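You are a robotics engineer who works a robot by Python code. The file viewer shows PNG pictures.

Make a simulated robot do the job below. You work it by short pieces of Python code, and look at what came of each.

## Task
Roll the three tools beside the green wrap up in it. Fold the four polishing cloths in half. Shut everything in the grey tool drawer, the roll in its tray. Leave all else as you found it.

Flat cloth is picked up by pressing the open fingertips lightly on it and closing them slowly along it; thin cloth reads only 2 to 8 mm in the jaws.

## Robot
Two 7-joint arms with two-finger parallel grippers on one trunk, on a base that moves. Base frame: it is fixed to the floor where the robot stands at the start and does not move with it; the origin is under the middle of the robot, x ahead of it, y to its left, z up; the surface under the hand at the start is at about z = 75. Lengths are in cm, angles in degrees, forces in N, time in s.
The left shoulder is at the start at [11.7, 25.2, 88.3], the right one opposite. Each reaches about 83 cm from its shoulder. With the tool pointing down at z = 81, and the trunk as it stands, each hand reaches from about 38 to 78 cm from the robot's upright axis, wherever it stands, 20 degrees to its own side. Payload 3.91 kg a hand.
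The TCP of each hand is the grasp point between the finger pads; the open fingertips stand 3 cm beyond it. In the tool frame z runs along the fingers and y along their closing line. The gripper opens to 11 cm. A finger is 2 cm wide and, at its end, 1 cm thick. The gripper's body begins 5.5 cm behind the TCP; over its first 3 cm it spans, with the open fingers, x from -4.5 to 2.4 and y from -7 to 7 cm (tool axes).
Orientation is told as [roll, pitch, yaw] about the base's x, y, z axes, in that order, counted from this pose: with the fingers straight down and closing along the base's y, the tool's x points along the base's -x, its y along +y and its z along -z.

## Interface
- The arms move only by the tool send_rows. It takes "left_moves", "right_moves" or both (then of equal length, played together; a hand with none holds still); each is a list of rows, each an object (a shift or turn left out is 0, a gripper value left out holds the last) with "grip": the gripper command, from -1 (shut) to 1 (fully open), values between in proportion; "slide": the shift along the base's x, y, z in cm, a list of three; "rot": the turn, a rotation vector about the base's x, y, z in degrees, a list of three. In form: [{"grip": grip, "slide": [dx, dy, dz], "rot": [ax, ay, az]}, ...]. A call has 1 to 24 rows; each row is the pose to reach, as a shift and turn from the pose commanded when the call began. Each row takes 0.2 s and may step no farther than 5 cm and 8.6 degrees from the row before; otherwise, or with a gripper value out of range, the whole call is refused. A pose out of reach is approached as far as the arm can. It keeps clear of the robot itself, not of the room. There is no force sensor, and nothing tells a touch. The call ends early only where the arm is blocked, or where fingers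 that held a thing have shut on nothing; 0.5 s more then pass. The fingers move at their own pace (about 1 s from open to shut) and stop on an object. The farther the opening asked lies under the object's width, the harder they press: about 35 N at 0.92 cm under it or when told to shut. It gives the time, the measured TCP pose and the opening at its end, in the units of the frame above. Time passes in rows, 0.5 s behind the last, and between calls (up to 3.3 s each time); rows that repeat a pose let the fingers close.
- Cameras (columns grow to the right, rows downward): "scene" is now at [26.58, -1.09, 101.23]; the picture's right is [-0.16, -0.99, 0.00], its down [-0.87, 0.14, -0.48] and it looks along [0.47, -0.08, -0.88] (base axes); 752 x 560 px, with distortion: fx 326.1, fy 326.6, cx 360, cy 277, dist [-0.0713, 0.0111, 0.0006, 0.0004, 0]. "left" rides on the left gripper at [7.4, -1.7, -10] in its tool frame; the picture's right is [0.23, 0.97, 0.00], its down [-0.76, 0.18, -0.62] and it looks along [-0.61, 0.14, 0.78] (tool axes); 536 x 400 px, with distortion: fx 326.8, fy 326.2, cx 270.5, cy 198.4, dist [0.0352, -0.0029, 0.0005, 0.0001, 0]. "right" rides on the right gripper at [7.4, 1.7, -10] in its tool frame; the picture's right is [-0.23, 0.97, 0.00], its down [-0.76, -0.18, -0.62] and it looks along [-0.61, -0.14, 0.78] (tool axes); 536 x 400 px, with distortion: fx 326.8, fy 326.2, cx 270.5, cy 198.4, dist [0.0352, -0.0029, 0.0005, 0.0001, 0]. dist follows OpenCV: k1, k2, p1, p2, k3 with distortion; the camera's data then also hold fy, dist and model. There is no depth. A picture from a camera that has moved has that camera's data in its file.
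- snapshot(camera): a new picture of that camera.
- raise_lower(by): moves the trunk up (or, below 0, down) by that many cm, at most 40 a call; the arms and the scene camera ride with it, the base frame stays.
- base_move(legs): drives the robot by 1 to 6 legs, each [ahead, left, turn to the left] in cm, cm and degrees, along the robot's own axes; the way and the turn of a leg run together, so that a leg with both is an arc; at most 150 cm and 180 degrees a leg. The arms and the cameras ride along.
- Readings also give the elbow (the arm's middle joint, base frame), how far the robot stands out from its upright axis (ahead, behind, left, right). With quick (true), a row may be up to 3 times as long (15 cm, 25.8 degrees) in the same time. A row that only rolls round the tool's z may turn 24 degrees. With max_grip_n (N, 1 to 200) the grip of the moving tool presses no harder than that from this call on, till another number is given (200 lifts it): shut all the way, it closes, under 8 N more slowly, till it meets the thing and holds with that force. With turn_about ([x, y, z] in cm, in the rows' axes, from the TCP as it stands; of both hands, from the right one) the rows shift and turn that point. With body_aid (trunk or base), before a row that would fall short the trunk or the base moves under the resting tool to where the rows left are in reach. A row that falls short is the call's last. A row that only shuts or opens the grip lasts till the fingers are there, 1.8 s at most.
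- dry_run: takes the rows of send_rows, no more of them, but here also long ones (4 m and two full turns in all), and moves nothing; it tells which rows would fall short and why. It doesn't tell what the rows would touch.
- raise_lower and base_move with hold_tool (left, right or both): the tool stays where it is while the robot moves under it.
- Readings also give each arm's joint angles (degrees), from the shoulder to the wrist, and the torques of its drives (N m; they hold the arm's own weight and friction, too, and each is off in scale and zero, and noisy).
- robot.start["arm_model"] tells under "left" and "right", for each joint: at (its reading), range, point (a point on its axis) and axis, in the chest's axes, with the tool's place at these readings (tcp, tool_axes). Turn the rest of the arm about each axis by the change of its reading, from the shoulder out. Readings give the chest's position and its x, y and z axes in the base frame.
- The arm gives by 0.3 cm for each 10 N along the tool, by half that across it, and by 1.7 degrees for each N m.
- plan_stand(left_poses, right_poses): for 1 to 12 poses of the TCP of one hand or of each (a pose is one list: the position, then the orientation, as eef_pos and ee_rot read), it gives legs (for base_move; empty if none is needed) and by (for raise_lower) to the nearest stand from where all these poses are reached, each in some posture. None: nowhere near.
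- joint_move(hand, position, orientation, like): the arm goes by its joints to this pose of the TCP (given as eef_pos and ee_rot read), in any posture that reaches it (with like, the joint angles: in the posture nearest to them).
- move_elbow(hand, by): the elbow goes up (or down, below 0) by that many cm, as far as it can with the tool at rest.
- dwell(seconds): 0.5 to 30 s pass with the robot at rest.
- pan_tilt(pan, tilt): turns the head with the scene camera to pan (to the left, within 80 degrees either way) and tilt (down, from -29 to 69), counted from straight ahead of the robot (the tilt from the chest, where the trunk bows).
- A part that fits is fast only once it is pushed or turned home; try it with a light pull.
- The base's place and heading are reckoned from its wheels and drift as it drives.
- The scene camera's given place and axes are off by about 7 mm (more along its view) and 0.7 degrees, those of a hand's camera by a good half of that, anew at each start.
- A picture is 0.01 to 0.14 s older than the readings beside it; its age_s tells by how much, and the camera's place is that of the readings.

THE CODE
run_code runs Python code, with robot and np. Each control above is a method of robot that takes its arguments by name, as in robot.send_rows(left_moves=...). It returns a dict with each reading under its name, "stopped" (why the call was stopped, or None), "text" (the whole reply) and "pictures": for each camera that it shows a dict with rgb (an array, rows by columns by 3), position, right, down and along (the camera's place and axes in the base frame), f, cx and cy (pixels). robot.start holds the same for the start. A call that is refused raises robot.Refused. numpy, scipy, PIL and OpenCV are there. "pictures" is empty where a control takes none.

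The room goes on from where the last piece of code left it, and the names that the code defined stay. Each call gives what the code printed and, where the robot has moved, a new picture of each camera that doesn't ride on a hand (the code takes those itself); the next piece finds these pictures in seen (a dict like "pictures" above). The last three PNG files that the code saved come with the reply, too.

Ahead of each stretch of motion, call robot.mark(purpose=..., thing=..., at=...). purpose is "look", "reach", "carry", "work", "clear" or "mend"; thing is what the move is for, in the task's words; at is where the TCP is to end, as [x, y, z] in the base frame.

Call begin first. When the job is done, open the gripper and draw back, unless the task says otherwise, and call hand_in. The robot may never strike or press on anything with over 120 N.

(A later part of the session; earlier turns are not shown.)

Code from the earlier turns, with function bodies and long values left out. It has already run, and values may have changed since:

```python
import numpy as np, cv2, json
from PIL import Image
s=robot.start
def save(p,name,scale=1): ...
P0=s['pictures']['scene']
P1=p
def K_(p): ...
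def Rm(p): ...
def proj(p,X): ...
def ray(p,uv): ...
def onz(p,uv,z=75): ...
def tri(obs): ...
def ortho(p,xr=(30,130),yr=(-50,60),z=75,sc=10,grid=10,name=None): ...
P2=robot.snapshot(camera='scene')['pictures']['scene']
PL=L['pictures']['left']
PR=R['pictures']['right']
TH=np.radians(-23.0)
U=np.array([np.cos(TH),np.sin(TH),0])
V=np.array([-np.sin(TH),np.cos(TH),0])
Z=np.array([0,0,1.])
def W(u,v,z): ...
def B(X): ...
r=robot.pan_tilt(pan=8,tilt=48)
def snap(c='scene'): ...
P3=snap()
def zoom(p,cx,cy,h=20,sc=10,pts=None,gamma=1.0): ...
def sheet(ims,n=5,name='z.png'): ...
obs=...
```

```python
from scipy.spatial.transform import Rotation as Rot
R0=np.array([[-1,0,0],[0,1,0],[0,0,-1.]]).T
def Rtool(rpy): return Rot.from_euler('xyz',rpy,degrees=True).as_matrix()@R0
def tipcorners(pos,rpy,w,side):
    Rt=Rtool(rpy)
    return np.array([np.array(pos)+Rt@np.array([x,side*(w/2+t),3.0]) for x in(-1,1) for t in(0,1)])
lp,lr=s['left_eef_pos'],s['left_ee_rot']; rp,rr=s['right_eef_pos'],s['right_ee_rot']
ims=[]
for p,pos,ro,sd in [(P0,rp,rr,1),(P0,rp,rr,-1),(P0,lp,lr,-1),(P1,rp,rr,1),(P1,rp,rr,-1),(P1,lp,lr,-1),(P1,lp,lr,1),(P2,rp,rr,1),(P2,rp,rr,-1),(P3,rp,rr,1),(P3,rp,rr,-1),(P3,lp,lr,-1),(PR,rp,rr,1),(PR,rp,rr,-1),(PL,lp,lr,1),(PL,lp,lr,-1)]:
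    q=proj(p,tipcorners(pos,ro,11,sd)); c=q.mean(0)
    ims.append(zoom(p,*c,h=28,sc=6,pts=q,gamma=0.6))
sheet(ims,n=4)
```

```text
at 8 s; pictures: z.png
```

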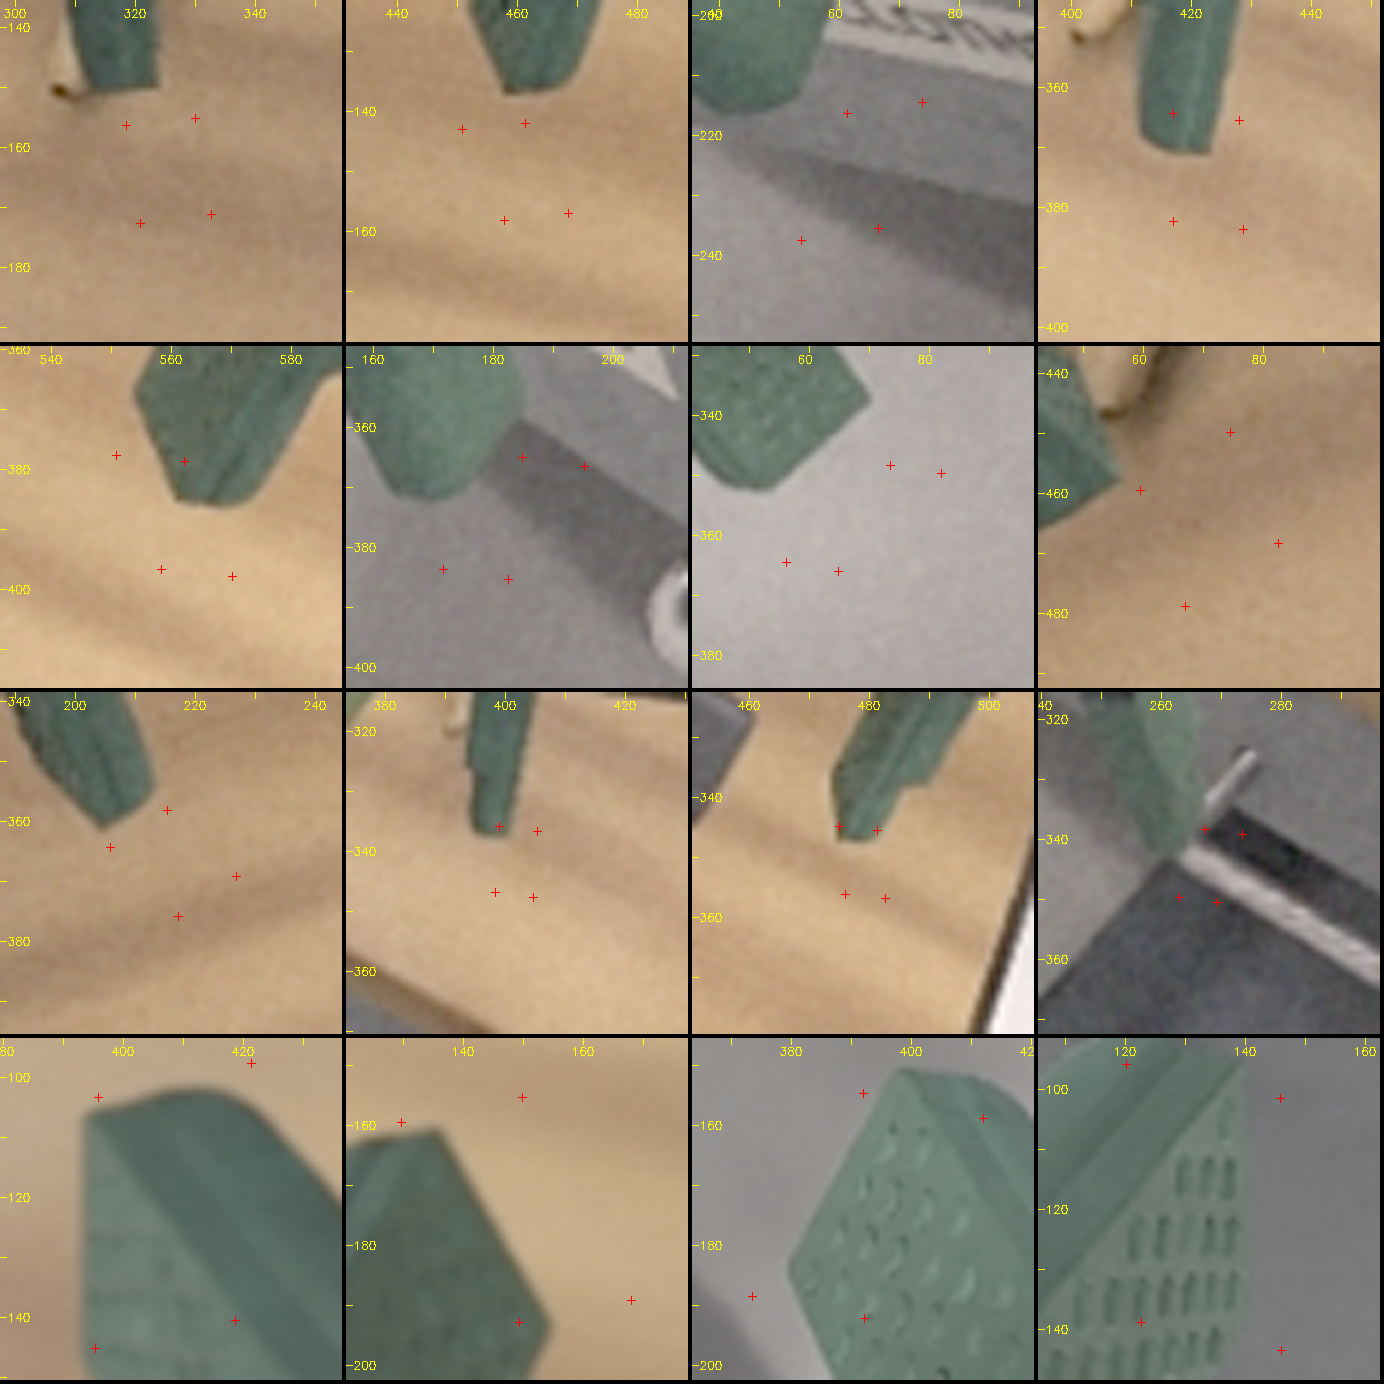

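```python
from scipy.optimize import least_squares
for p in(P0,P1,P2,P3): p['cam']='scene'
PL['cam']='left';PR['cam']='right'
CAL={'scene':np.zeros(6),'left':np.zeros(6),'right':np.zeros(6)}
def cor(p,cal=None):
    c=(cal or CAL)[p['cam']]
    R_=Rm(p); q=dict(p)
    q['position']=np.array(p['position'])+c[:3]@R_
    R2=Rot.from_rotvec(np.radians(c[3:6])).as_matrix().T@R_
    q['right'],q['down'],q['along']=R2
    return q
obs={'wNR':[(P0,(265.3,185.3)),(P1,(355,376.7)),(P3,(362.3,335.8)),(PR,(466,97.7))],
'wNL':[(P0,(72,148.3)),(P1,(206,297.3)),(P3,(258,279.3))],
'wFR':[(P0,(340.7,54.3)),(P3,(424.3,249.6))],
'yNL':[(P0,(77.5,14.3)),(P1,(247.5,195)),(P3,(269,178))],
'yNR':[(P0,(201.7,24.5)),(P1,(333,218.3)),(P3,(342.7,204.7))],
'yFR':[(P1,(391,182.7)),(P3,(389,162.5))],
'rNL':[(P0,(218,24)),(P1,(346,221)),(P3,(354,207.5))],
'pC':[(P0,(115,35.3)),(P1,(267.5,214.5)),(P3,(289,200.3))],
'stick':[(P0,(308.3,151)),(P1,(402.3,352)),(P2,(55,446.5)),(PR,(390,167))],
'dBR':[(P0,(418.7,305.7)),(P1,(489.3,547.7)),(P2,(276.7,514.5)),(P3,(440,431.5))],
'box':[(P0,(394,378.3)),(P3,(413.5,481))],
'hL':[(P0,(141,228)),(P1,(228.5,373)),(P3,(274.5,326)),(PL,(246.7,163.5))],
}
flat=['wNR','wNL','wFR','yNL','yNR','yFR','rNL']
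# finger inner tip corners: picture, hand, side, xsign, uv
fobs=[(P0,'r',1,1,(324,150.5)),(P0,'r',-1,1,(458,137)),(P1,'r',1,1,(423.5,371)),(P1,'r',-1,1,(561,385)),(P1,'r',-1,-1,(553.5,368)),
(P1,'l',1,1,(52.5,352.5)),(P1,'l',1,-1,(70.5,337)),(P2,'r',1,-1,(56.5,458)),(P2,'r',-1,1,(205,361.5)),(P3,'r',1,1,(400.5,337.5)),(P3,'r',-1,1,(475,347)),(P3,'r',-1,-1,(473.5,337)),
(PR,'r',1,1,(393,106)),(PR,'r',1,-1,(393,144)),(PR,'r',-1,1,(136,160.5)),(PR,'r',-1,-1,(155,193.5)),(PL,'l',1,1,(398,150.5)),(PL,'l',1,-1,(379,184)),(PL,'l',-1,1,(140.5,95))]
names=list(obs)
def res(x,pr=False):
    cal={'scene':x[:6],'left':x[6:12],'right':x[12:18]}
    to={'l':x[18:21],'r':x[21:24]}; hw,tz,zt=x[24:27]; pts=x[27:].reshape(-1,3)
    out=[]
    def cam(p):
        q=cor(p,cal)
        if p['cam']!='scene': q['position']=q['position']+to[p['cam'][0]]
        return q
    for n,X in zip(names,pts):
        for p,uv in obs[n]:
            e=proj(cam(p),X)[0]-uv; out+=list(e/0.8)
            if pr: print(n,p['cam'],e)
        if n in flat: out.append((X[2]-zt)/0.1)
        if n=='box': out.append(X[2]/0.5)
    for p,h,sd,xs,uv in fobs:
        pos,ro=(lp,lr) if h=='l' else (rp,rr)
        X=np.array(pos)+to[h]+Rtool(ro)@np.array([xs*hw,sd*5.5,tz])
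        e=proj(cam(p),X)[0]-uv; out+=list(e/1.2)
        if pr: print('f',h,p['cam'],e)
    out+=list(x[:3]/0.7)+list(x[3:6]/0.7)
    for k in(6,12): out+=list(x[k:k+3]/0.4)+list(x[k+3:k+6]/0.4)
    out+=list(x[18:24]/0.25)+[(hw-1)/0.15,(tz-3)/0.1,(zt-75)/1]
    return np.array(out)
x0=np.r_[np.zeros(24),1,3,75,np.concatenate([tri(obs[n])[0] for n in names])]
so=least_squares(res,x0,loss='soft_l1'); x=so.x; res(x,True)
print('scene',x[:6],'left',x[6:12],'right',x[12:18],'tool',x[18:24],'hw,tz,zt',x[24:27])
for n,X in zip(names,x[27:].reshape(-1,3)): print(n,X,B(X))
```

```text
wNR scene [ 0.19 -0.04]
wNR scene [ 0.43 -0.21]
wNR scene [-0.01  0.19]
wNR right [ 0.3  -0.05]
wNL scene [0.3  0.13]
wNL scene [-0.36 -0.09]
wNL scene [ 0.04 -0.23]
wFR scene [-0.34  0.09]
wFR scene [ 0.63 -0.01]
yNL scene [-0.    0.24]
yNL scene [-0.3   0.14]
yNL scene [ 0.47 -0.53]
yNR scene [-0.35 -0.2 ]
yNR scene [0.34 0.44]
yNR scene [ 0.07 -0.05]
yFR scene [-0.5   0.18]
yFR scene [ 0.63 -0.12]
rNL scene [0.23 0.22]
rNL scene [0.26 0.02]
rNL scene [-0.9  -0.33]
pC scene [-0.32  0.1 ]
pC scene [0.01 0.26]
pC scene [ 0.67 -0.32]
stick scene [-0.26 -0.55]
stick scene [-0.14 -0.17]
stick scene [0.13 0.24]
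stick right [-0.27 -0.17]
dBR scene [-0.06 -0.2 ]
dBR scene [0.2  0.07]
dBR scene [0.52 0.21]
dBR scene [-0.68 -0.89]
box scene [ 0.15 -0.01]
box scene [-0.17 -0.02]
hL scene [-0.07  0.03]
hL scene [ 0.26 -0.69]
hL scene [-0.05  0.26]
hL left [ 0.12 -0.3 ]
f r scene [ 1.35 -0.5 ]
f r scene [-0.43  0.77]
f r scene [1.08 0.27]
f r scene [-0.75  0.31]
f r scene [-0.48 -0.5 ]
f l scene [0.34 0.  ]
f l scene [-1.07  0.67]
f r scene [ -3.51 -19.01]
f r scene [0.34 0.61]
f r scene [0.55 2.04]
f r scene [-0.76  1.52]
f r scene [-0.27  1.02]
f r right [-0.09 -0.31]
f r right [-0.2   1.66]
f r right [0.42 0.19]
f r right [-0.1  -0.73]
f l left [-0.56  0.55]
f l left [ 0.45 -0.28]
f l left [-0.01  0.07]
scene [ 0.39  0.84  0.84 -0.51  0.31 -0.29] left [-0.06  0.24  0.6   0.22  0.08  0.06] right [ 0.31 -0.13  0.64  0.22  0.19  0.24] tool [ 0.18 -0.1  -0.04 -0.28  0.02  0.55] hw,tz,zt [ 0.91  2.93 75.16]
wNR [51.24  4.27 75.12] [45.5  23.96 75.12]
wNL [61.31 27.17 75.17] [45.82 48.96 75.17]
wFR [75.1  -6.53 75.16] [71.68 23.34 75.16]
yNL [98.49 37.37 75.17] [76.06 72.88 75.17]
yNR [88.72 14.45 75.15] [76.02 47.96 75.15]
yFR [111.87   4.25  75.16] [101.32  47.62  75.16]
rNL [88.02 11.66 75.17] [76.47 45.13 75.17]
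pC [88.93 28.59 75.02] [70.69 61.06 75.02]
stick [54.5  -0.51 76.14] [50.37 20.83 76.14]
dBR [ 41.74 -12.16  59.75] [43.18  5.12 59.75]
box [ 42.86 -15.19  -0.  ] [45.39  2.77 -0.  ]
hL [57.77 24.82 63.57] [43.48 45.42 63.57]
at 8 s; pictures: none, as the robot has not moved
```

```python
fobs.pop(7); so=least_squares(res,x,loss='soft_l1'); x=so.x
CAL={'scene':x[:6].copy(),'left':x[6:12].copy(),'right':x[12:18].copy()}; print(CAL,x[18:27])
def snap(c='scene'):
    p=robot.snapshot(camera=c)['pictures'][c]; p['cam']=c; q=cor(p); q['raw']=p; return q
def orthoB(p,ur=(35,125),vr=(-10,85),z=75.15,sc=10,grid=5,name=None,gamma=1.0,pts=None):
    us=ur[1]-(np.arange(int((ur[1]-ur[0])*sc))+0.5)/sc; vs=vr[1]-(np.arange(int((vr[1]-vr[0])*sc))+0.5)/sc
    VV,UU=np.meshgrid(vs,us)
    X=UU.reshape(-1,1)*U+VV.reshape(-1,1)*V+z*Z+OFF
    uv=proj(p,X).reshape(UU.shape+(2,)).astype(np.float32)
    im=cv2.remap(p['rgb'],uv[...,0],uv[...,1],cv2.INTER_CUBIC).copy()
    if gamma!=1: im=(255*(im/255.)**gamma).astype(np.uint8)
    if grid:
        ov=im.copy()
        for a in np.arange(np.ceil(ur[0]/grid)*grid,ur[1],grid):
            k=int(round((ur[1]-a)*sc)); cv2.line(ov,(0,k),(im.shape[1],k),(0,255,255),1)
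        for a in np.arange(np.ceil(vr[0]/grid)*grid,vr[1],grid):
            k=int(round((vr[1]-a)*sc)); cv2.line(ov,(k,0),(k,im.shape[0]),(0,255,255),1)
        im=cv2.addWeighted(im,0.75,ov,0.25,0)
        for a in np.arange(np.ceil(ur[0]/grid)*grid,ur[1],grid):
            k=int(round((ur[1]-a)*sc)); cv2.putText(im,'%g'%a,(2,k-2),0,0.45,(255,255,0),1)
        for a in np.arange(np.ceil(vr[0]/grid)*grid,vr[1],grid):
            k=int(round((vr[1]-a)*sc)); cv2.putText(im,'%g'%a,(k+2,12),0,0.45,(255,255,0),1)
    if pts is not None:
        for q in pts: cv2.drawMarker(im,(int((vr[1]-q[1])*sc),int((ur[1]-q[0])*sc)),(255,0,0),cv2.MARKER_CROSS,9,1)
    if name: Image.fromarray(im).save(name)
    return im
OFF=np.zeros(3)
orthoB(cor(P3),name='a.png',sc=11); orthoB(cor(P0),name='b.png',sc=11,ur=(35,100));orthoB(cor(P2),name='c.png',sc=8,vr=(-60,40))
```

```text
{'scene': array([ 0.41,  0.81,  0.83, -0.48,  0.28, -0.34]), 'left': array([-0.06,  0.23,  0.59,  0.18,  0.07,  0.09]), 'right': array([ 0.34, -0.13,  0.65,  0.25,  0.08,  0.18])} [ 0.19 -0.09 -0.04 -0.26  0.03  0.64  0.93  2.92 75.19]
at 8 s; pictures: a.png, b.png, c.png
```

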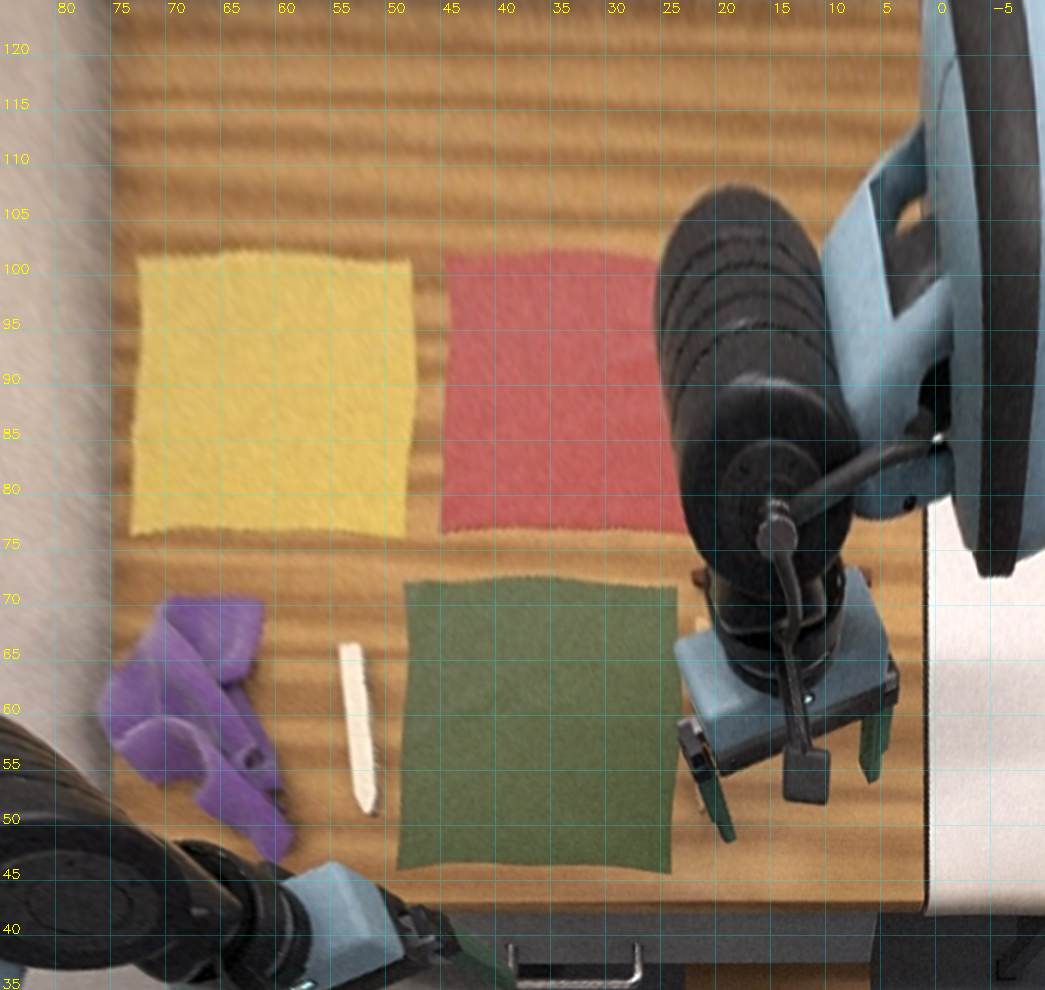

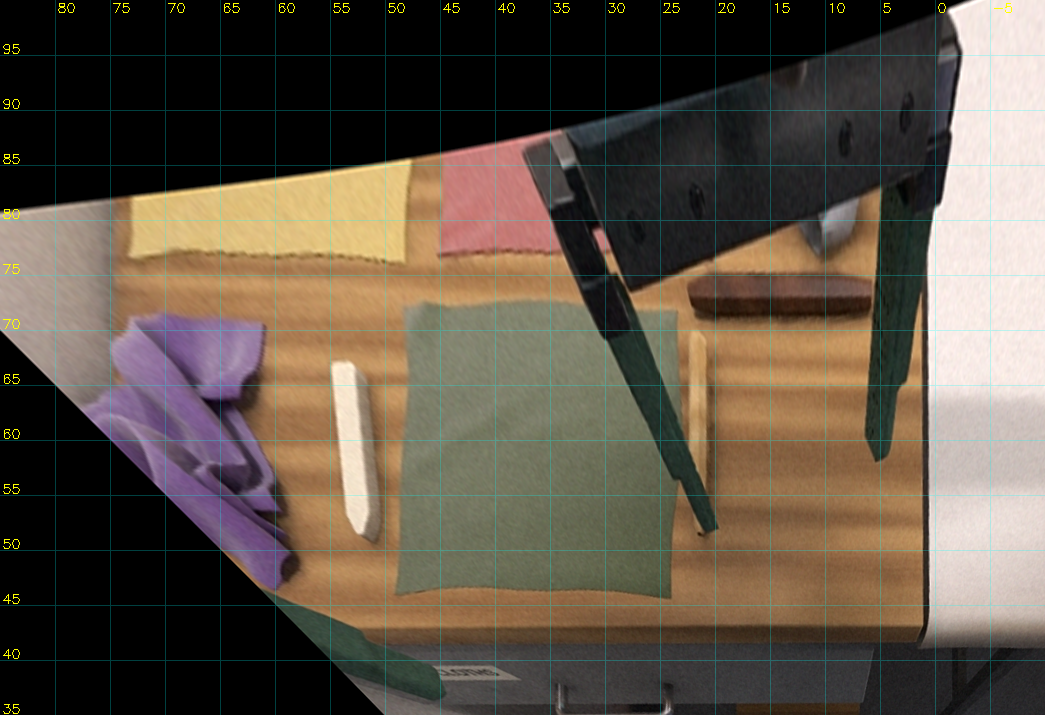

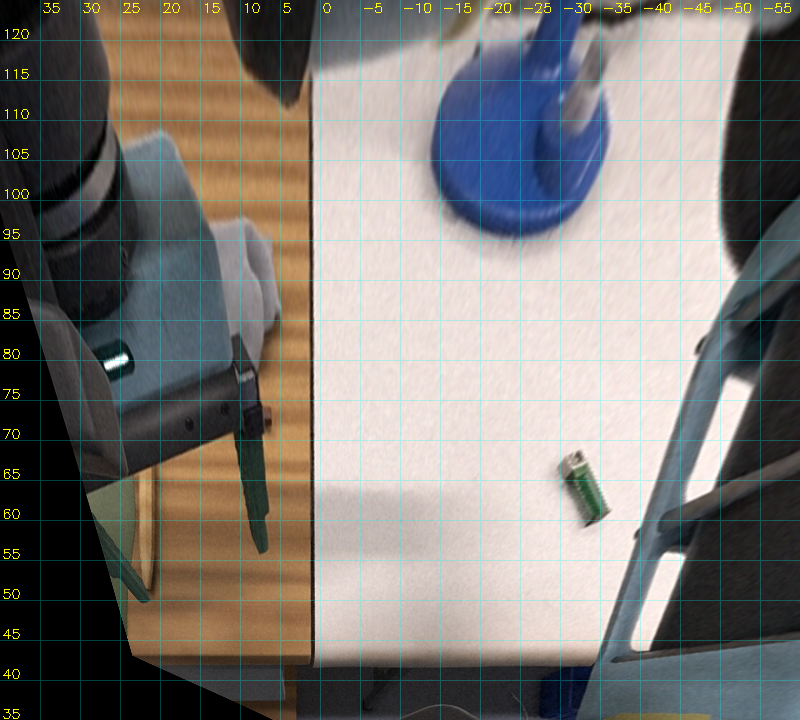

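```python
AM=s['arm_model']
def fk(hand,q,chest):
    m=AM[hand]; R_=np.eye(3); t=np.zeros(3); pts=[]
    for i in range(7):
        a=np.array(m['axis'][i]);a/=np.linalg.norm(a); p=np.array(m['point'][i])
        pts.append(R_@p+t)
        Ri=Rot.from_rotvec(a*np.radians(q[i]-m['at'][i])).as_matrix()
        t=t+R_@(p-Ri@p); R_=R_@Ri
    tcp=R_@np.array(m['tcp'])+t; Rt=R_@np.array(m['tool_axes']).T
    cp,cR=chest
    return cp+cR@tcp,cR@Rt,np.array([cp+cR@p for p in pts])
def chest_of(r): return np.array(r['chest position']),np.array(r['chest axes']).T
print(list(r.keys()))
for h in('left','right'):
    t,Rt,pts=fk(h,r[h+'_joint angles'],chest_of(r)); print(t,r[h+'_eef_pos'],pts[3],r[h+'_elbow'],pts[5])
for u in (66,72,76,80,84,88,92):
    a=robot.plan_stand(right_poses=[list(W(u,10,78))+[0,0,-23]])
    b=robot.plan_stand(left_poses=[list(W(u,55,78))+[0,0,-23]])
    print(u,a['legs'],a['by'],'|',b['legs'],b['by'])
```

```text
['stopped', 'text', 'time', 'left_eef_pos', 'left_ee_rot', 'left_width', 'left_joint angles', 'left_joint torques', 'left_elbow', 'right_eef_pos', 'right_ee_rot', 'right_width', 'right_joint angles', 'right_joint torques', 'right_elbow', 'trunk travel left (down, up)', 'robot x, y, heading', 'stands out', 'chest position', 'chest axes', 'head pan, tilt', 'pictures']
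[44.24 24.57 85.76] [44.28, 24.61, 85.77] [ 28.77  50.6  110.84] [28.69, 50.58, 110.91] [ 44.32  24.65 104.76]
[48.42 -7.62 84.48] [48.43, -7.62, 84.48] [ 38.65 -36.15 110.58] [38.61, -36.18, 110.6] [ 48.44  -7.75 103.48]
66 [[7.5, 0.0, 0.0]] -10.0 | [[15.0, 0.0, 0.0], [0.0, 0.0, -15.0]] -20.0
72 [[15.0, 0.0, 0.0]] 0.0 | [[15.0, 0.0, 0.0], [0.0, 0.0, -30.0]] -20.0
76 [[15.0, 0.0, 0.0]] -10.0 | [[22.5, 15.0, 0.0], [0.0, 0.0, -30.0]] -10.0
80 [[15.0, 0.0, 0.0], [0.0, 0.0, 15.0]] 0.0 | [[22.5, 15.0, 0.0], [0.0, 0.0, -30.0]] -20.0
84 [[15.0, 0.0, 0.0], [0.0, 0.0, 15.0]] -10.0 | [[22.5, 15.0, 0.0], [0.0, 0.0, -60.0]] -10.0
88 [[15.0, 0.0, 0.0], [0.0, 0.0, 30.0]] -10.0 | [[22.5, 15.0, 0.0], [0.0, 0.0, -60.0]] -20.0
92 [[22.5, 15.0, 0.0], [0.0, 0.0, 30.0]] -20.0 | [[22.5, 15.0, 0.0], [0.0, 0.0, -60.0]] -20.0
at 8 s; pictures: scene
```

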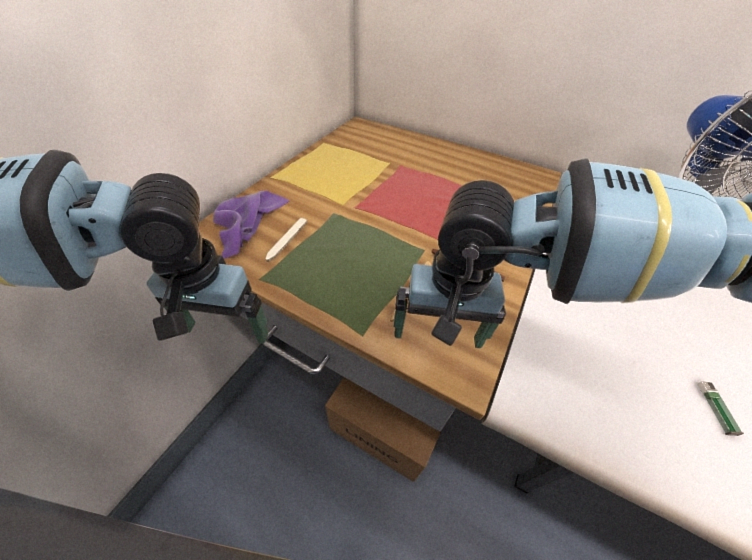

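```python
def jac(hand,q,chest):
    m=AM[hand]; R_=np.eye(3); t=np.zeros(3); ax=[];pts=[]
    for i in range(7):
        a=np.array(m['axis'][i]);a/=np.linalg.norm(a); p=np.array(m['point'][i])
        pts.append(R_@p+t); ax.append(R_@a)
        Ri=Rot.from_rotvec(a*np.radians(q[i]-m['at'][i])).as_matrix()
        t=t+R_@(p-Ri@p); R_=R_@Ri
    cp,cR=chest
    tcp=cp+cR@(R_@np.array(m['tcp'])+t); Rt=cR@R_@np.array(m['tool_axes']).T
    pts=np.array([cp+cR@p for p in pts]); ax=np.array([cR@a for a in ax])
    J=np.r_[np.cross(ax,tcp-pts).T,ax.T*20]
    return tcp,Rt,pts,J
def iktrack(hand,q,chest,pos,Rg,it=60):
    q=np.array(q,float); rg=np.array(AM[hand]['range'])
    for k in range(it):
        t,Rt,pts,J=jac(hand,q,chest)
        e=np.r_[pos-t,20*Rot.from_matrix(Rg@Rt.T).as_rotvec()]
        n=np.linalg.norm(e)
        if n<0.03: break
        if n>3: e*=3/n
        w=np.clip(np.minimum(q-rg[:,0],rg[:,1]-q)/15,0.02,1)
        dq=(J*w).T@np.linalg.solve((J*w)@J.T+0.5*np.eye(6),e)
        q=np.clip(q+np.degrees(dq),rg[:,0]+1,rg[:,1]-1)
    return q,n,pts
def RB(yaw=0,tu=0,tv=0):
    # tool orientation: yaw from the bench's axes, then lean about bench u (tu) and bench v (tv)
    return Rot.from_rotvec(V*np.radians(tv)).as_matrix()@Rot.from_rotvec(U*np.radians(tu)).as_matrix()@Rtool([0,0,np.degrees(TH)+yaw])
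def chest_at(u,v,hd,z=111.05):
    f=(z-89.59)/(111.05-89.59); xx=10.6+f*(5.72-10.6); pit=42.15+f*(29.72-42.15)
    Rz=Rot.from_euler('z',np.degrees(TH)+hd,degrees=True).as_matrix()
    return W(u,v,0)+Rz@np.array([xx,0,z]),Rz@Rot.from_euler('y',pit,degrees=True).as_matrix()
for st in [(12,8,13),(12,10,18),(13,10,8)]:
    ch=chest_at(*st); print('stand',st)
    for hand,seq in [('left',[(58,52,78,5,0),(56,36,81,-90,0),(49,45,78,-90,0),(53,45,86,-90,20),(60,45,81,-90,40),(70,45,78,-90,0),(52,45,81,-90,-40),(66,64,78,0,0),(50,60,78,0,0),(79,55,78,0,-30)]),
                     ('right',[(72,14,78,-90,0),(58,36,78,-90,0),(60,21,78,0,0),(55,36,78,-90,0),(49,27,78,-90,0),(53,27,86,-90,20),(60,27,81,-90,40),(70,27,78,-90,0),(52,27,81,-90,-40),(80,32,78,-90,0),(88,10,78,-90,0)])]:
        q=r[hand+'_joint angles']
        for u,v,z,yw,tv in seq:
            q,n,pts=iktrack(hand,q,ch,W(u,v,z),RB(yw,0,tv))
            print('  ',hand,(u,v,z,yw,tv),'err %.1f'%n,np.round(q),'elbow',np.round(B(pts[3])))
```

```text
stand (12, 8, 13)
   left (58, 52, 78, 5, 0) err 0.0 [ 116.   50. -107.   90.   87.  -70.   32.] elbow [ 31.  63. 108.]
   left (56, 36, 81, -90, 0) err 0.0 [ 120.   38. -108.  105.   85.  -73.  -35.] elbow [ 37.  58. 109.]
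   left (49, 45, 78, -90, 0) err 0.0 [ 119.   56. -113.  116.   79.  -69.  -42.] elbow [ 28.  64. 108.]
   left (53, 45, 86, -90, 20) err 0.0 [ 125.   44. -109.   95.  105.  -91.  -54.] elbow [ 34.  61. 112.]
   left (60, 45, 81, -90, 40) err 0.0 [ 114.   18. -112.   46.  112. -108.  -77.] elbow [ 43.  49. 106.]
   left (70, 45, 78, -90, 0) err 0.0 [ 115.   25. -108.   58.   97.  -71.  -70.] elbow [ 42.  52. 107.]
   left (52, 45, 81, -90, -40) err 0.0 [ 115.   68. -116.  132.   26.  -52.  -13.] elbow [ 21.  67. 108.]
   left (66, 64, 78, 0, 0) err 0.0 [ 111.   37. -102.   44.   98.  -74.   -7.] elbow [ 37.  58. 105.]
   left (50, 60, 78, 0, 0) err 0.0 [ 116.   67. -108.   98.   85.  -69.   19.] elbow [ 22.  67. 108.]
   left (79, 55, 78, 0, -30) err 0.0 [107.  28. -97.  44.  89. -44.   4.] elbow [ 40.  54. 103.]
   right (72, 14, 78, -90, 0) err 0.0 [ 114.   13. -104.   67.  -89.   73.  -22.] elbow [ 58. -12. 106.]
   right (58, 36, 78, -90, 0) err 1.2 [ 104.  -22.  -91.   41. -104.   82.  -12.] elbow [ 49.   6. 102.]
   right (60, 21, 78, 0, 0) err 0.0 [ 108.    8.  -97.   83. -101.   80.  -90.] elbow [ 57.  -9. 103.]
   right (55, 36, 78, -90, 0) err 0.0 [ 103.  -21.  -92.   50. -105.   83.   -5.] elbow [ 50.   6. 101.]
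   right (49, 27, 78, -90, 0) err 0.0 [ 102.   -3.  -94.   89. -107.   86.   16.] elbow [ 55.  -3. 100.]
   right (53, 27, 86, -90, 20) err 0.0 [105.  -2. -82.  74. -86.  95.  -1.] elbow [ 55.  -4. 102.]
   right (60, 27, 81, -90, 40) err 2.4 [104. -21. -84.  13. -75. 105. -40.] elbow [ 50.   6. 103.]
   right (70, 27, 78, -90, 0) err 0.0 [108. -13. -96.  35. -93.  79. -29.] elbow [ 53.   2. 103.]
   right (52, 27, 81, -90, -40) err 0.0 [ 118.  -13. -114.   98. -127.   92.   41.] elbow [ 54.   2. 108.]
   right (80, 32, 78, -90, 0) err 11.6 [107. -17. -91.  16. -93.  67. -63.] elbow [ 50.   6. 103.]
   right (88, 10, 78, -90, 0) err 17.2 [108. -14. -90.   6. -89.  76. -76.] elbow [ 51.   5. 104.]
stand (12, 10, 18)
   left (58, 52, 78, 5, 0) err 0.0 [ 115.   41. -106.   86.   88.  -71.   33.] elbow [ 31.  63. 107.]
   left (56, 36, 81, -90, 0) err 0.0 [ 119.   28. -106.  100.   86.  -74.  -35.] elbow [ 36.  58. 109.]
   left (49, 45, 78, -90, 0) err 0.0 [ 118.   46. -111.  112.   80.  -70.  -40.] elbow [ 28.  65. 108.]
   left (53, 45, 86, -90, 20) err 0.0 [ 124.   34. -107.   90.  106.  -91.  -54.] elbow [ 34.  61. 111.]
   left (60, 45, 81, -90, 40) err 0.0 [ 112.    5. -112.   32.  111. -111.  -82.] elbow [ 43.  46. 104.]
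   left (70, 45, 78, -90, 0) err 0.0 [ 114.   13. -107.   49.   98.  -72.  -73.] elbow [ 41.  51. 106.]
   left (52, 45, 81, -90, -40) err 0.0 [ 116.   57. -116.  129.   27.  -54.  -10.] elbow [ 23.  68. 108.]
   left (66, 64, 78, 0, 0) err 0.0 [ 111.   26. -101.   36.   97.  -75.   -8.] elbow [ 37.  57. 105.]
   left (50, 60, 78, 0, 0) err 0.0 [ 116.   58. -107.   96.   85.  -70.   22.] elbow [ 22.  68. 108.]
   left (79, 55, 78, 0, -30) err 0.0 [106.  16. -94.  33.  89. -45.  -0.] elbow [ 40.  52. 102.]
   right (72, 14, 78, -90, 0) err 0.0 [ 115.   25. -105.   78.  -91.   72.  -18.] elbow [ 60. -13. 107.]
   right (58, 36, 78, -90, 0) err 0.0 [ 112.  -10. -104.   60.  -91.   75.   -1.] elbow [ 55.   6. 105.]
   right (60, 21, 78, 0, 0) err 0.0 [ 116.   17. -108.   93.  -94.   71.  -84.] elbow [ 60.  -8. 107.]
   right (55, 36, 78, -90, 0) err 0.0 [ 112.   -9. -104.   66.  -93.   76.    5.] elbow [ 55.   6. 105.]
   right (49, 27, 78, -90, 0) err 0.0 [ 114.    4. -107.   98.  -98.   74.   24.] elbow [ 58.  -1. 106.]
   right (53, 27, 86, -90, 20) err 0.0 [116.   9. -95.  86. -74.  82.   3.] elbow [ 59.  -4. 107.]
   right (60, 27, 81, -90, 40) err 0.0 [106.   0. -93.  46. -62.  97. -27.] elbow [ 57.   1. 102.]
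   right (70, 27, 78, -90, 0) err 0.0 [ 113.    3. -105.   56.  -87.   74.  -18.] elbow [ 58.  -0. 105.]
   right (52, 27, 81, -90, -40) err 0.0 [ 124.   -9. -120.  106. -122.   89.   51.] elbow [ 55.   6. 111.]
   right (80, 32, 78, -90, 0) err 6.7 [105. -22. -99.   3. -82.  74. -66.] elbow [ 52.   9. 103.]
   right (88, 10, 78, -90, 0) err 2.6 [ 110.    8. -101.   19.  -81.   74.  -60.] elbow [ 57.   0. 103.]
stand (13, 10, 8)
   left (58, 52, 78, 5, 0) err 0.0 [ 116.   59. -108.   99.   85.  -70.   39.] elbow [ 33.  65. 108.]
   left (56, 36, 81, -90, 0) err 0.0 [ 121.   44. -109.  113.   83.  -73.  -28.] elbow [ 40.  60. 109.]
   left (49, 45, 78, -90, 0) err 0.0 [ 119.   63. -115.  123.   75.  -69.  -35.] elbow [ 30.  67. 109.]
   left (53, 45, 86, -90, 20) err 0.0 [ 127.   52. -110.  104.  104.  -90.  -48.] elbow [ 36.  63. 112.]
   left (60, 45, 81, -90, 40) err 0.0 [ 116.   29. -112.   62.  114. -104.  -67.] elbow [ 45.  54. 107.]
   left (70, 45, 78, -90, 0) err 0.0 [ 117.   34. -110.   72.   95.  -69.  -61.] elbow [ 43.  56. 108.]
   left (52, 45, 81, -90, -40) err 0.0 [ 114.   74. -118.  138.   20.  -56.   -8.] elbow [ 24.  69. 108.]
   left (66, 64, 78, 0, 0) err 0.0 [ 114.   50. -105.   62.   96.  -71.    3.] elbow [ 37.  63. 107.]
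   left (50, 60, 78, 0, 0) err 0.0 [ 117.   77. -110.  107.   82.  -69.   24.] elbow [ 23.  69. 109.]
   left (79, 55, 78, 0, -30) err 0.0 [ 110.   40. -102.   62.   82.  -41.   19.] elbow [ 41.  59. 105.]
   right (72, 14, 78, -90, 0) err 0.0 [ 113.    9. -104.   65.  -89.   74.  -25.] elbow [ 57. -12. 106.]
   right (58, 36, 78, -90, 0) err 4.1 [ 102.  -22.  -90.   43. -107.   84.  -12.] elbow [ 50.   5. 101.]
   right (60, 21, 78, 0, 0) err 0.0 [ 107.    5.  -96.   83. -102.   82.  -92.] elbow [ 56.  -9. 102.]
   right (55, 36, 78, -90, 0) err 1.9 [ 101.  -22.  -90.   52. -109.   85.   -6.] elbow [ 50.   5. 100.]
   right (49, 27, 78, -90, 0) err 0.0 [  99.   -5.  -92.   89. -111.   90.   13.] elbow [53. -4. 98.]
   right (53, 27, 86, -90, 20) err 0.0 [103.  -6. -79.  75. -90.  98.  -2.] elbow [ 54.  -3. 101.]
   right (60, 27, 81, -90, 40) err 2.7 [105. -22. -89.  10. -72. 106. -43.] elbow [ 50.   5. 102.]
   right (70, 27, 78, -90, 0) err 0.0 [ 109.  -17. -101.   34.  -89.   77.  -31.] elbow [ 52.   3. 104.]
   right (52, 27, 81, -90, -40) err 0.0 [ 123.  -18. -118.   99. -123.   87.   44.] elbow [ 53.   3. 110.]
   right (80, 32, 78, -90, 0) err 13.3 [106. -19. -90.  14. -93.  67. -69.] elbow [ 50.   5. 103.]
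   right (88, 10, 78, -90, 0) err 18.2 [108. -19. -88.   6. -92.  74. -79.] elbow [ 51.   5. 104.]
at 8 s; pictures: none, as the robot has not moved
```

```python
def swivel(hand,q,chest,dz):
    t,Rt,pts,J=jac(hand,q,chest); z0=pts[3][2]; q=np.array(q,float); rg=np.array(AM[hand]['range'])
    for k in range(300):
        t_,R_,pts,J=jac(hand,q,chest)
        if (pts[3][2]-z0-dz)*np.sign(dz)>=0: break
        n=np.linalg.svd(J)[2][-1]
        if (jac(hand,q+0.5*n,chest)[2][3][2]-pts[3][2])*dz<0: n=-n
        q2,e,_=iktrack(hand,q+1.0*n,chest,t,Rt)
        if np.min(np.minimum(q2-rg[:,0],rg[:,1]-q2))<4: break
        q=q2
    return q
chn=chest_of(r)
for dz in(-18,18):
  ql=swivel('left',r['left_joint angles'],chn,dz); print(dz,np.round(ql),jac('left',ql,chn)[2][3])
  for st in [(13,18,15)]:
    ch=chest_at(*st); print('stand',st)
    for hand,seq in [('left',[(58,52,78,5,0),(56,36,81,-90,0),(49,45,78,-90,0),(53,45,86,-90,20),(60,45,81,-90,40),(70,45,78,-90,0),(52,45,81,-90,-40),(66,64,78,0,0),(50,60,78,0,0),(79,55,78,0,-30)]),
                     ('right',[(72,14,78,-90,0),(58,36,78,-90,0),(60,21,78,0,0),(55,36,78,-90,0),(49,27,78,-90,0),(53,27,86,-90,20),(60,27,81,-90,40),(70,27,78,-90,0),(52,27,81,-90,-40),(80,32,78,-90,0),(88,10,78,-90,0)])][:1 if dz>0 else 2]:
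        q=ql if hand=='left' else r[hand+'_joint angles']
        for u,v,z,yw,tv in seq:
            q,n,pts=iktrack(hand,q,ch,W(u,v,z),RB(yw,0,tv))
            print('  ',hand,(u,v,z,yw,tv),'err %.1f'%n,np.round(q),'elbow',np.round(B(pts[3])))
```

```text
-18 [  77.   46.  -46.  119.   69. -111.   58.] [26.44 47.74 94.77]
stand (13, 18, 15)
   left (58, 52, 78, 5, 0) err 0.0 [  77.   34.  -52.   97.   57. -103.   38.] elbow [31. 66. 92.]
   left (56, 36, 81, -90, 0) err 0.0 [  89.   21.  -71.  104.   64. -103.  -30.] elbow [38. 61. 95.]
   left (49, 45, 78, -90, 0) err 0.0 [ 82.  41. -70. 119.  63. -98. -34.] elbow [30. 69. 94.]
   left (53, 45, 86, -90, 20) err 0.0 [  96.   31.  -69.   99.   87. -114.  -37.] elbow [37. 66. 99.]
   left (60, 45, 81, -90, 40) err 0.0 [ 106.   11.  -92.   51.  101. -114.  -61.] elbow [ 44.  56. 102.]
   left (70, 45, 78, -90, 0) err 0.0 [101.  16. -80.  63.  72. -86. -59.] elbow [ 42.  58. 100.]
   left (52, 45, 81, -90, -40) err 0.0 [ 86.  51. -86. 136.  22. -76. -16.] elbow [26. 73. 98.]
   left (66, 64, 78, 0, 0) err 0.0 [ 94.  34. -65.  64.  66. -90.  11.] elbow [35. 67. 98.]
   left (50, 60, 78, 0, 0) err 0.0 [ 80.  57. -63. 110.  68. -90.  33.] elbow [23. 74. 98.]
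   left (79, 55, 78, 0, -30) err 0.0 [ 92.  21. -62.  58.  51. -61.  18.] elbow [39. 61. 96.]
   right (72, 14, 78, -90, 0) err 0.0 [ 115.   33. -106.   87.  -93.   71.  -20.] elbow [ 59. -12. 107.]
   right (58, 36, 78, -90, 0) err 0.0 [ 113.    1. -104.   81.  -95.   75.    6.] elbow [ 58.   6. 105.]
   right (60, 21, 78, 0, 0) err 0.0 [ 118.   26. -111.  105.  -97.   69.  -84.] elbow [ 60.  -8. 108.]
   right (55, 36, 78, -90, 0) err 0.0 [ 112.    1. -104.   86.  -96.   75.   11.] elbow [ 58.   6. 105.]
   right (49, 27, 78, -90, 0) err 0.0 [ 114.   13. -108.  112. -103.   75.   27.] elbow [ 60.  -1. 106.]
   right (53, 27, 86, -90, 20) err 0.0 [116.  19. -97. 100. -74.  81.   4.] elbow [ 60.  -4. 108.]
   right (60, 27, 81, -90, 40) err 0.0 [107.  12. -95.  65. -61.  93. -23.] elbow [ 59.  -0. 102.]
   right (70, 27, 78, -90, 0) err 0.0 [ 114.   13. -105.   73.  -91.   73.  -15.] elbow [ 60.  -1. 106.]
   right (52, 27, 81, -90, -40) err 0.0 [ 121.    1. -119.  121. -130.   96.   52.] elbow [ 58.   6. 109.]
   right (80, 32, 78, -90, 0) err 6.1 [ 108.  -15. -103.   12.  -81.   77.  -53.] elbow [ 52.  17. 103.]
   right (88, 10, 78, -90, 0) err 0.0 [ 109.    8. -102.   14.  -79.   77.  -69.] elbow [ 59.   2. 103.]
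18 [ 153.   41. -143.  119.  101.  -54.   63.] [ 30.34  45.7  122.5 ]
stand (13, 18, 15)
   left (58, 52, 78, 5, 0) err 0.0 [ 137.   28. -140.   97.  104.  -48.   47.] elbow [ 39.  65. 117.]
   left (56, 36, 81, -90, 0) err 0.0 [ 136.   14. -128.  104.  100.  -54.  -23.] elbow [ 43.  58. 118.]
   left (49, 45, 78, -90, 0) err 0.0 [ 138.   28. -138.  119.   86.  -48.  -20.] elbow [ 38.  65. 118.]
   left (53, 45, 86, -90, 20) err 0.0 [ 141.   24. -130.   99.  123.  -72.  -48.] elbow [ 40.  63. 120.]
   left (60, 45, 81, -90, 40) err 0.0 [ 121.    5. -130.   51.  133.  -99.  -69.] elbow [ 46.  54. 109.]
   left (70, 45, 78, -90, 0) err 0.0 [ 126.    9. -131.   63.  117.  -59.  -61.] elbow [ 45.  56. 112.]
   left (52, 45, 81, -90, -40) err 0.0 [ 138.   32. -145.  136.   18.  -59.   30.] elbow [ 37.  67. 117.]
   left (66, 64, 78, 0, 0) err 0.0 [ 129.   28. -137.   64.  120.  -57.    9.] elbow [ 39.  66. 113.]
   left (50, 60, 78, 0, 0) err 0.0 [ 143.   46. -146.  110.   93.  -49.   40.] elbow [ 30.  72. 117.]
   left (79, 55, 78, 0, -30) err 0.0 [ 124.   16. -137.   58.  106.  -28.   28.] elbow [ 43.  59. 110.]
at 8 s; pictures: none, as the robot has not moved
```

```python
from scipy.interpolate import PchipInterpolator
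ST={}; CMD={}; GR={'left':11.,'right':11.}; LOG=[]
def upd(r,sync=False):
    ST.update({k:v for k,v in r.items() if k not in('pictures','text')})
    if sync:
        for h in('left','right'): CMD[h]=(np.array(r[h+'_eef_pos'],float),Rtool(r[h+'_ee_rot']))
upd(r,True)
def Wp(u,v,z): return W(u,v,z)+OFF
def Bp(X): return B(np.asarray(X,float)-OFF)
def show(r=None):
    for h in('left','right'):
        p=np.array(ST[h+'_eef_pos']); Rm_=Rtool(ST[h+'_ee_rot'])
        print(h[0],'tcp',Bp(p),'d',B(p-CMD[h][0]),'rot err %.1f'%np.degrees(Rot.from_matrix(Rm_@CMD[h][1].T).magnitude()),'w',ST[h+'_width'],'elb',np.round(Bp(ST[h+'_elbow']),1),'q',np.round(ST[h+'_joint angles']).astype(int),'tq',np.array(ST[h+'_joint torques']))
    print('t',ST['time'],'stopped',ST['stopped'],'chest',ST['chest position'])
def mkrows(hand,keys):
    # keys: (row number, base position or None, rotation or None, opening or None)
    p0,R0_=CMD[hand]; ks=[0];P=[p0];Rv=[np.zeros(3)];G=[GR[hand]]
    for k,p,R_,g in keys:
        ks.append(k);P.append(P[-1] if p is None else np.array(p,float))
        Rv.append(Rv[-1] if R_ is None else Rot.from_matrix(R_@R0_.T).as_rotvec(degrees=True))
        G.append(G[-1] if g is None else g)
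    t=np.arange(1,ks[-1]+1)
    f=lambda A: PchipInterpolator(ks,np.array(A),axis=0)(t)
    Pb=f(B(np.array(P)-p0)); Pw=Pb[:,:1]*U+Pb[:,1:2]*V+Pb[:,2:]*Z
    Rr=f(Rv); Gg=np.interp(t,ks,G)
    return [{'grip':float(np.clip(g/5.5-1,-1,1)),'slide':[float(a) for a in p],'rot':[float(a) for a in rv]} for p,rv,g in zip(Pw,Rr,Gg)]
def simrows(hand,rows):
    ch=chest_of(ST); q=ST[hand+'_joint angles']; p0,R0_=CMD[hand]; worst=0; ev=-99; lim=99; rg=np.array(AM[hand]['range']); ez=999
    ms=mr=0; pp=np.zeros(3); pr=Rot.identity()
    for w in rows:
        rr_=Rot.from_rotvec(w['rot'],degrees=True)
        ms=max(ms,np.linalg.norm(np.array(w['slide'])-pp)); mr=max(mr,np.degrees((rr_*pr.inv()).magnitude())); pp=np.array(w['slide']); pr=rr_
        q,n,pts=iktrack(hand,q,ch,p0+w['slide'],rr_.as_matrix()@R0_)
        worst=max(worst,n); ev=max(ev,Bp(pts[3])[1]); ez=min(ez,pts[3][2]); lim=min(lim,np.min(np.minimum(q-rg[:,0],rg[:,1]-q)))
    print(hand,'sim: rows',len(rows),'step %.1f cm %.1f deg'%(ms,mr),'err %.1f'%worst,'max elbow v %.1f min z %.0f'%(ev,ez),'limit margin %.0f'%lim,'end q',np.round(q))
    return worst,ev
def go(left=None,right=None,dry=False,quiet=False,**kw):
    rows={h:mkrows(h,k) for h,k in(('left',left),('right',right)) if k}
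    n=max(len(v) for v in rows.values())
    for h in rows: rows[h]+= [rows[h][-1]]*(n-len(rows[h]))
    if dry:
        for h in rows: simrows(h,rows[h])
        idx=np.unique(np.round(np.linspace(0,n-1,min(n,24))).astype(int))
        print('dry:',robot.dry_run(**{h+'_moves':[rows[h][i] for i in idx] for h in rows})['text']); return
    absr={h:[(CMD[h][0]+w['slide'],Rot.from_rotvec(w['rot'],degrees=True).as_matrix()@CMD[h][1],w['grip']) for w in rows[h]] for h in rows}
    nch=(n+23)//24; bounds=np.round(np.linspace(0,n,nch+1)).astype(int)
    for a,b in zip(bounds[:-1],bounds[1:]):
        mv={h+'_moves':[{'grip':g,'slide':[float(x) for x in p-CMD[h][0]],'rot':[float(x) for x in Rot.from_matrix(R_@CMD[h][1].T).as_rotvec(degrees=True)]} for p,R_,g in absr[h][a:b]] for h in rows}
        r=robot.send_rows(**mv,**kw); upd(r); LOG.append(r['text'])
        for h in rows: CMD[h]=absr[h][b-1][:2]; GR[h]=(absr[h][b-1][2]+1)*5.5
        extra=[l for l in r['text'].split('\n') if l.split(':')[0] not in KNOWN]
        if extra: print('NOTE',extra)
        if r['stopped'] or any('short' in l for l in extra):
            print('STOPPED',r['stopped']); upd(r,True); break
    if not quiet: show()
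    return r
KNOWN=set(l.split(':')[0] for l in s['text'].split('\n'))
def mark(purpose,thing,at): robot.mark(purpose=purpose,thing=thing,at=[round(float(a),1) for a in at])
# hand poses now that become the hover poses after the drive
tgt=W(13.5,10,0); hd=-4.0; now=np.array([-0.38,-0.12,0]); Rz=Rot.from_euler('z',hd,degrees=True).as_matrix()
def pre(X): return now+Rz.T@(X-tgt)
Lk=[(14,pre(W(58.5,52.3,86)),Rz.T@RB(4),5.5)]; Rk=[(14,pre(W(71.5,14,86)),Rz.T@RB(-90),5.5)]
print(Lk[0][1],Rk[0][1])
Lk=[(16,)+Lk[0][1:]];Rk=[(16,)+Rk[0][1:]]
go(Lk,Rk,dry=True)
```

```text
[55.94 25.22 86.  ] [ 55.76 -15.22  86.  ]
left sim: rows 16 step 0.7 cm 1.0 deg err 0.0 max elbow v 57.7 min z 111 limit margin 26 end q [ 123.   43. -103.   91.   92.  -79.   33.]
right sim: rows 16 step 0.7 cm 6.8 deg err 0.0 max elbow v -18.5 min z 111 limit margin 37 end q [ 124.   30. -104.   89.  -86.   78.  -13.]
dry: every row is in reach
at 8 s; pictures: scene
```

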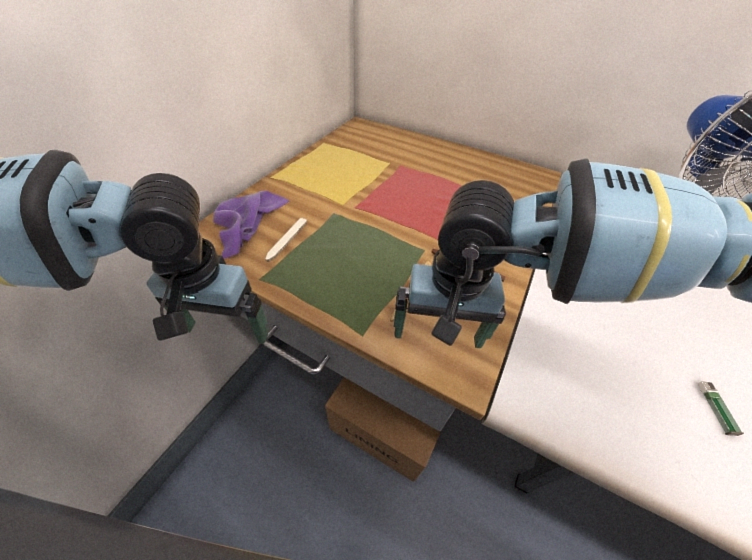

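```python
mark("reach","the dark tool and the white tool",W(71.5,14,86))
go(Lk,Rk)
P4=snap(); save(P4,'s.png',2); P4l=snap('left'); P4r=snap('right'); sheet([P4l['rgb'],P4r['rgb']],2,'h.png')
e=np.array(ST['left_elbow']); print('elbow after drive',B(tgt+Rz@(e-now)),ST['stands out'])
```

```text
NOTE ["left joints allow a turn about the tool's z of: [200.0, -140.0]", "right joints allow a turn about the tool's z of: [180.0, -160.0]"]
l tcp [41.68 45.05 86.  ] d [ 0.05 -0.03  0.  ] rot err 0.4 w 5.49 elb [ 13.2  55.  110.9] q [ 122   42 -103   91   92  -79   33] tq [18.57 -0.04  9.06  1.6  -0.06 -0.01  0.19]
r tcp [57.23  7.73 86.01] d [-0.05 -0.05  0.01] rot err 0.2 w 5.49 elb [ 49.6 -21.5 111.2] q [ 122   30 -103   89  -87   78  -13] tq [17.46 -1.25 11.66  1.18  0.13 -0.03  0.13]
t 12.2 stopped None chest [5.29, 0.0, 111.34]
elbow after drive [ 30.78  64.19 110.91] [62.0, 30.0, 53.0, 46.0]
at 12 s; pictures: scene, s.png, h.png
```

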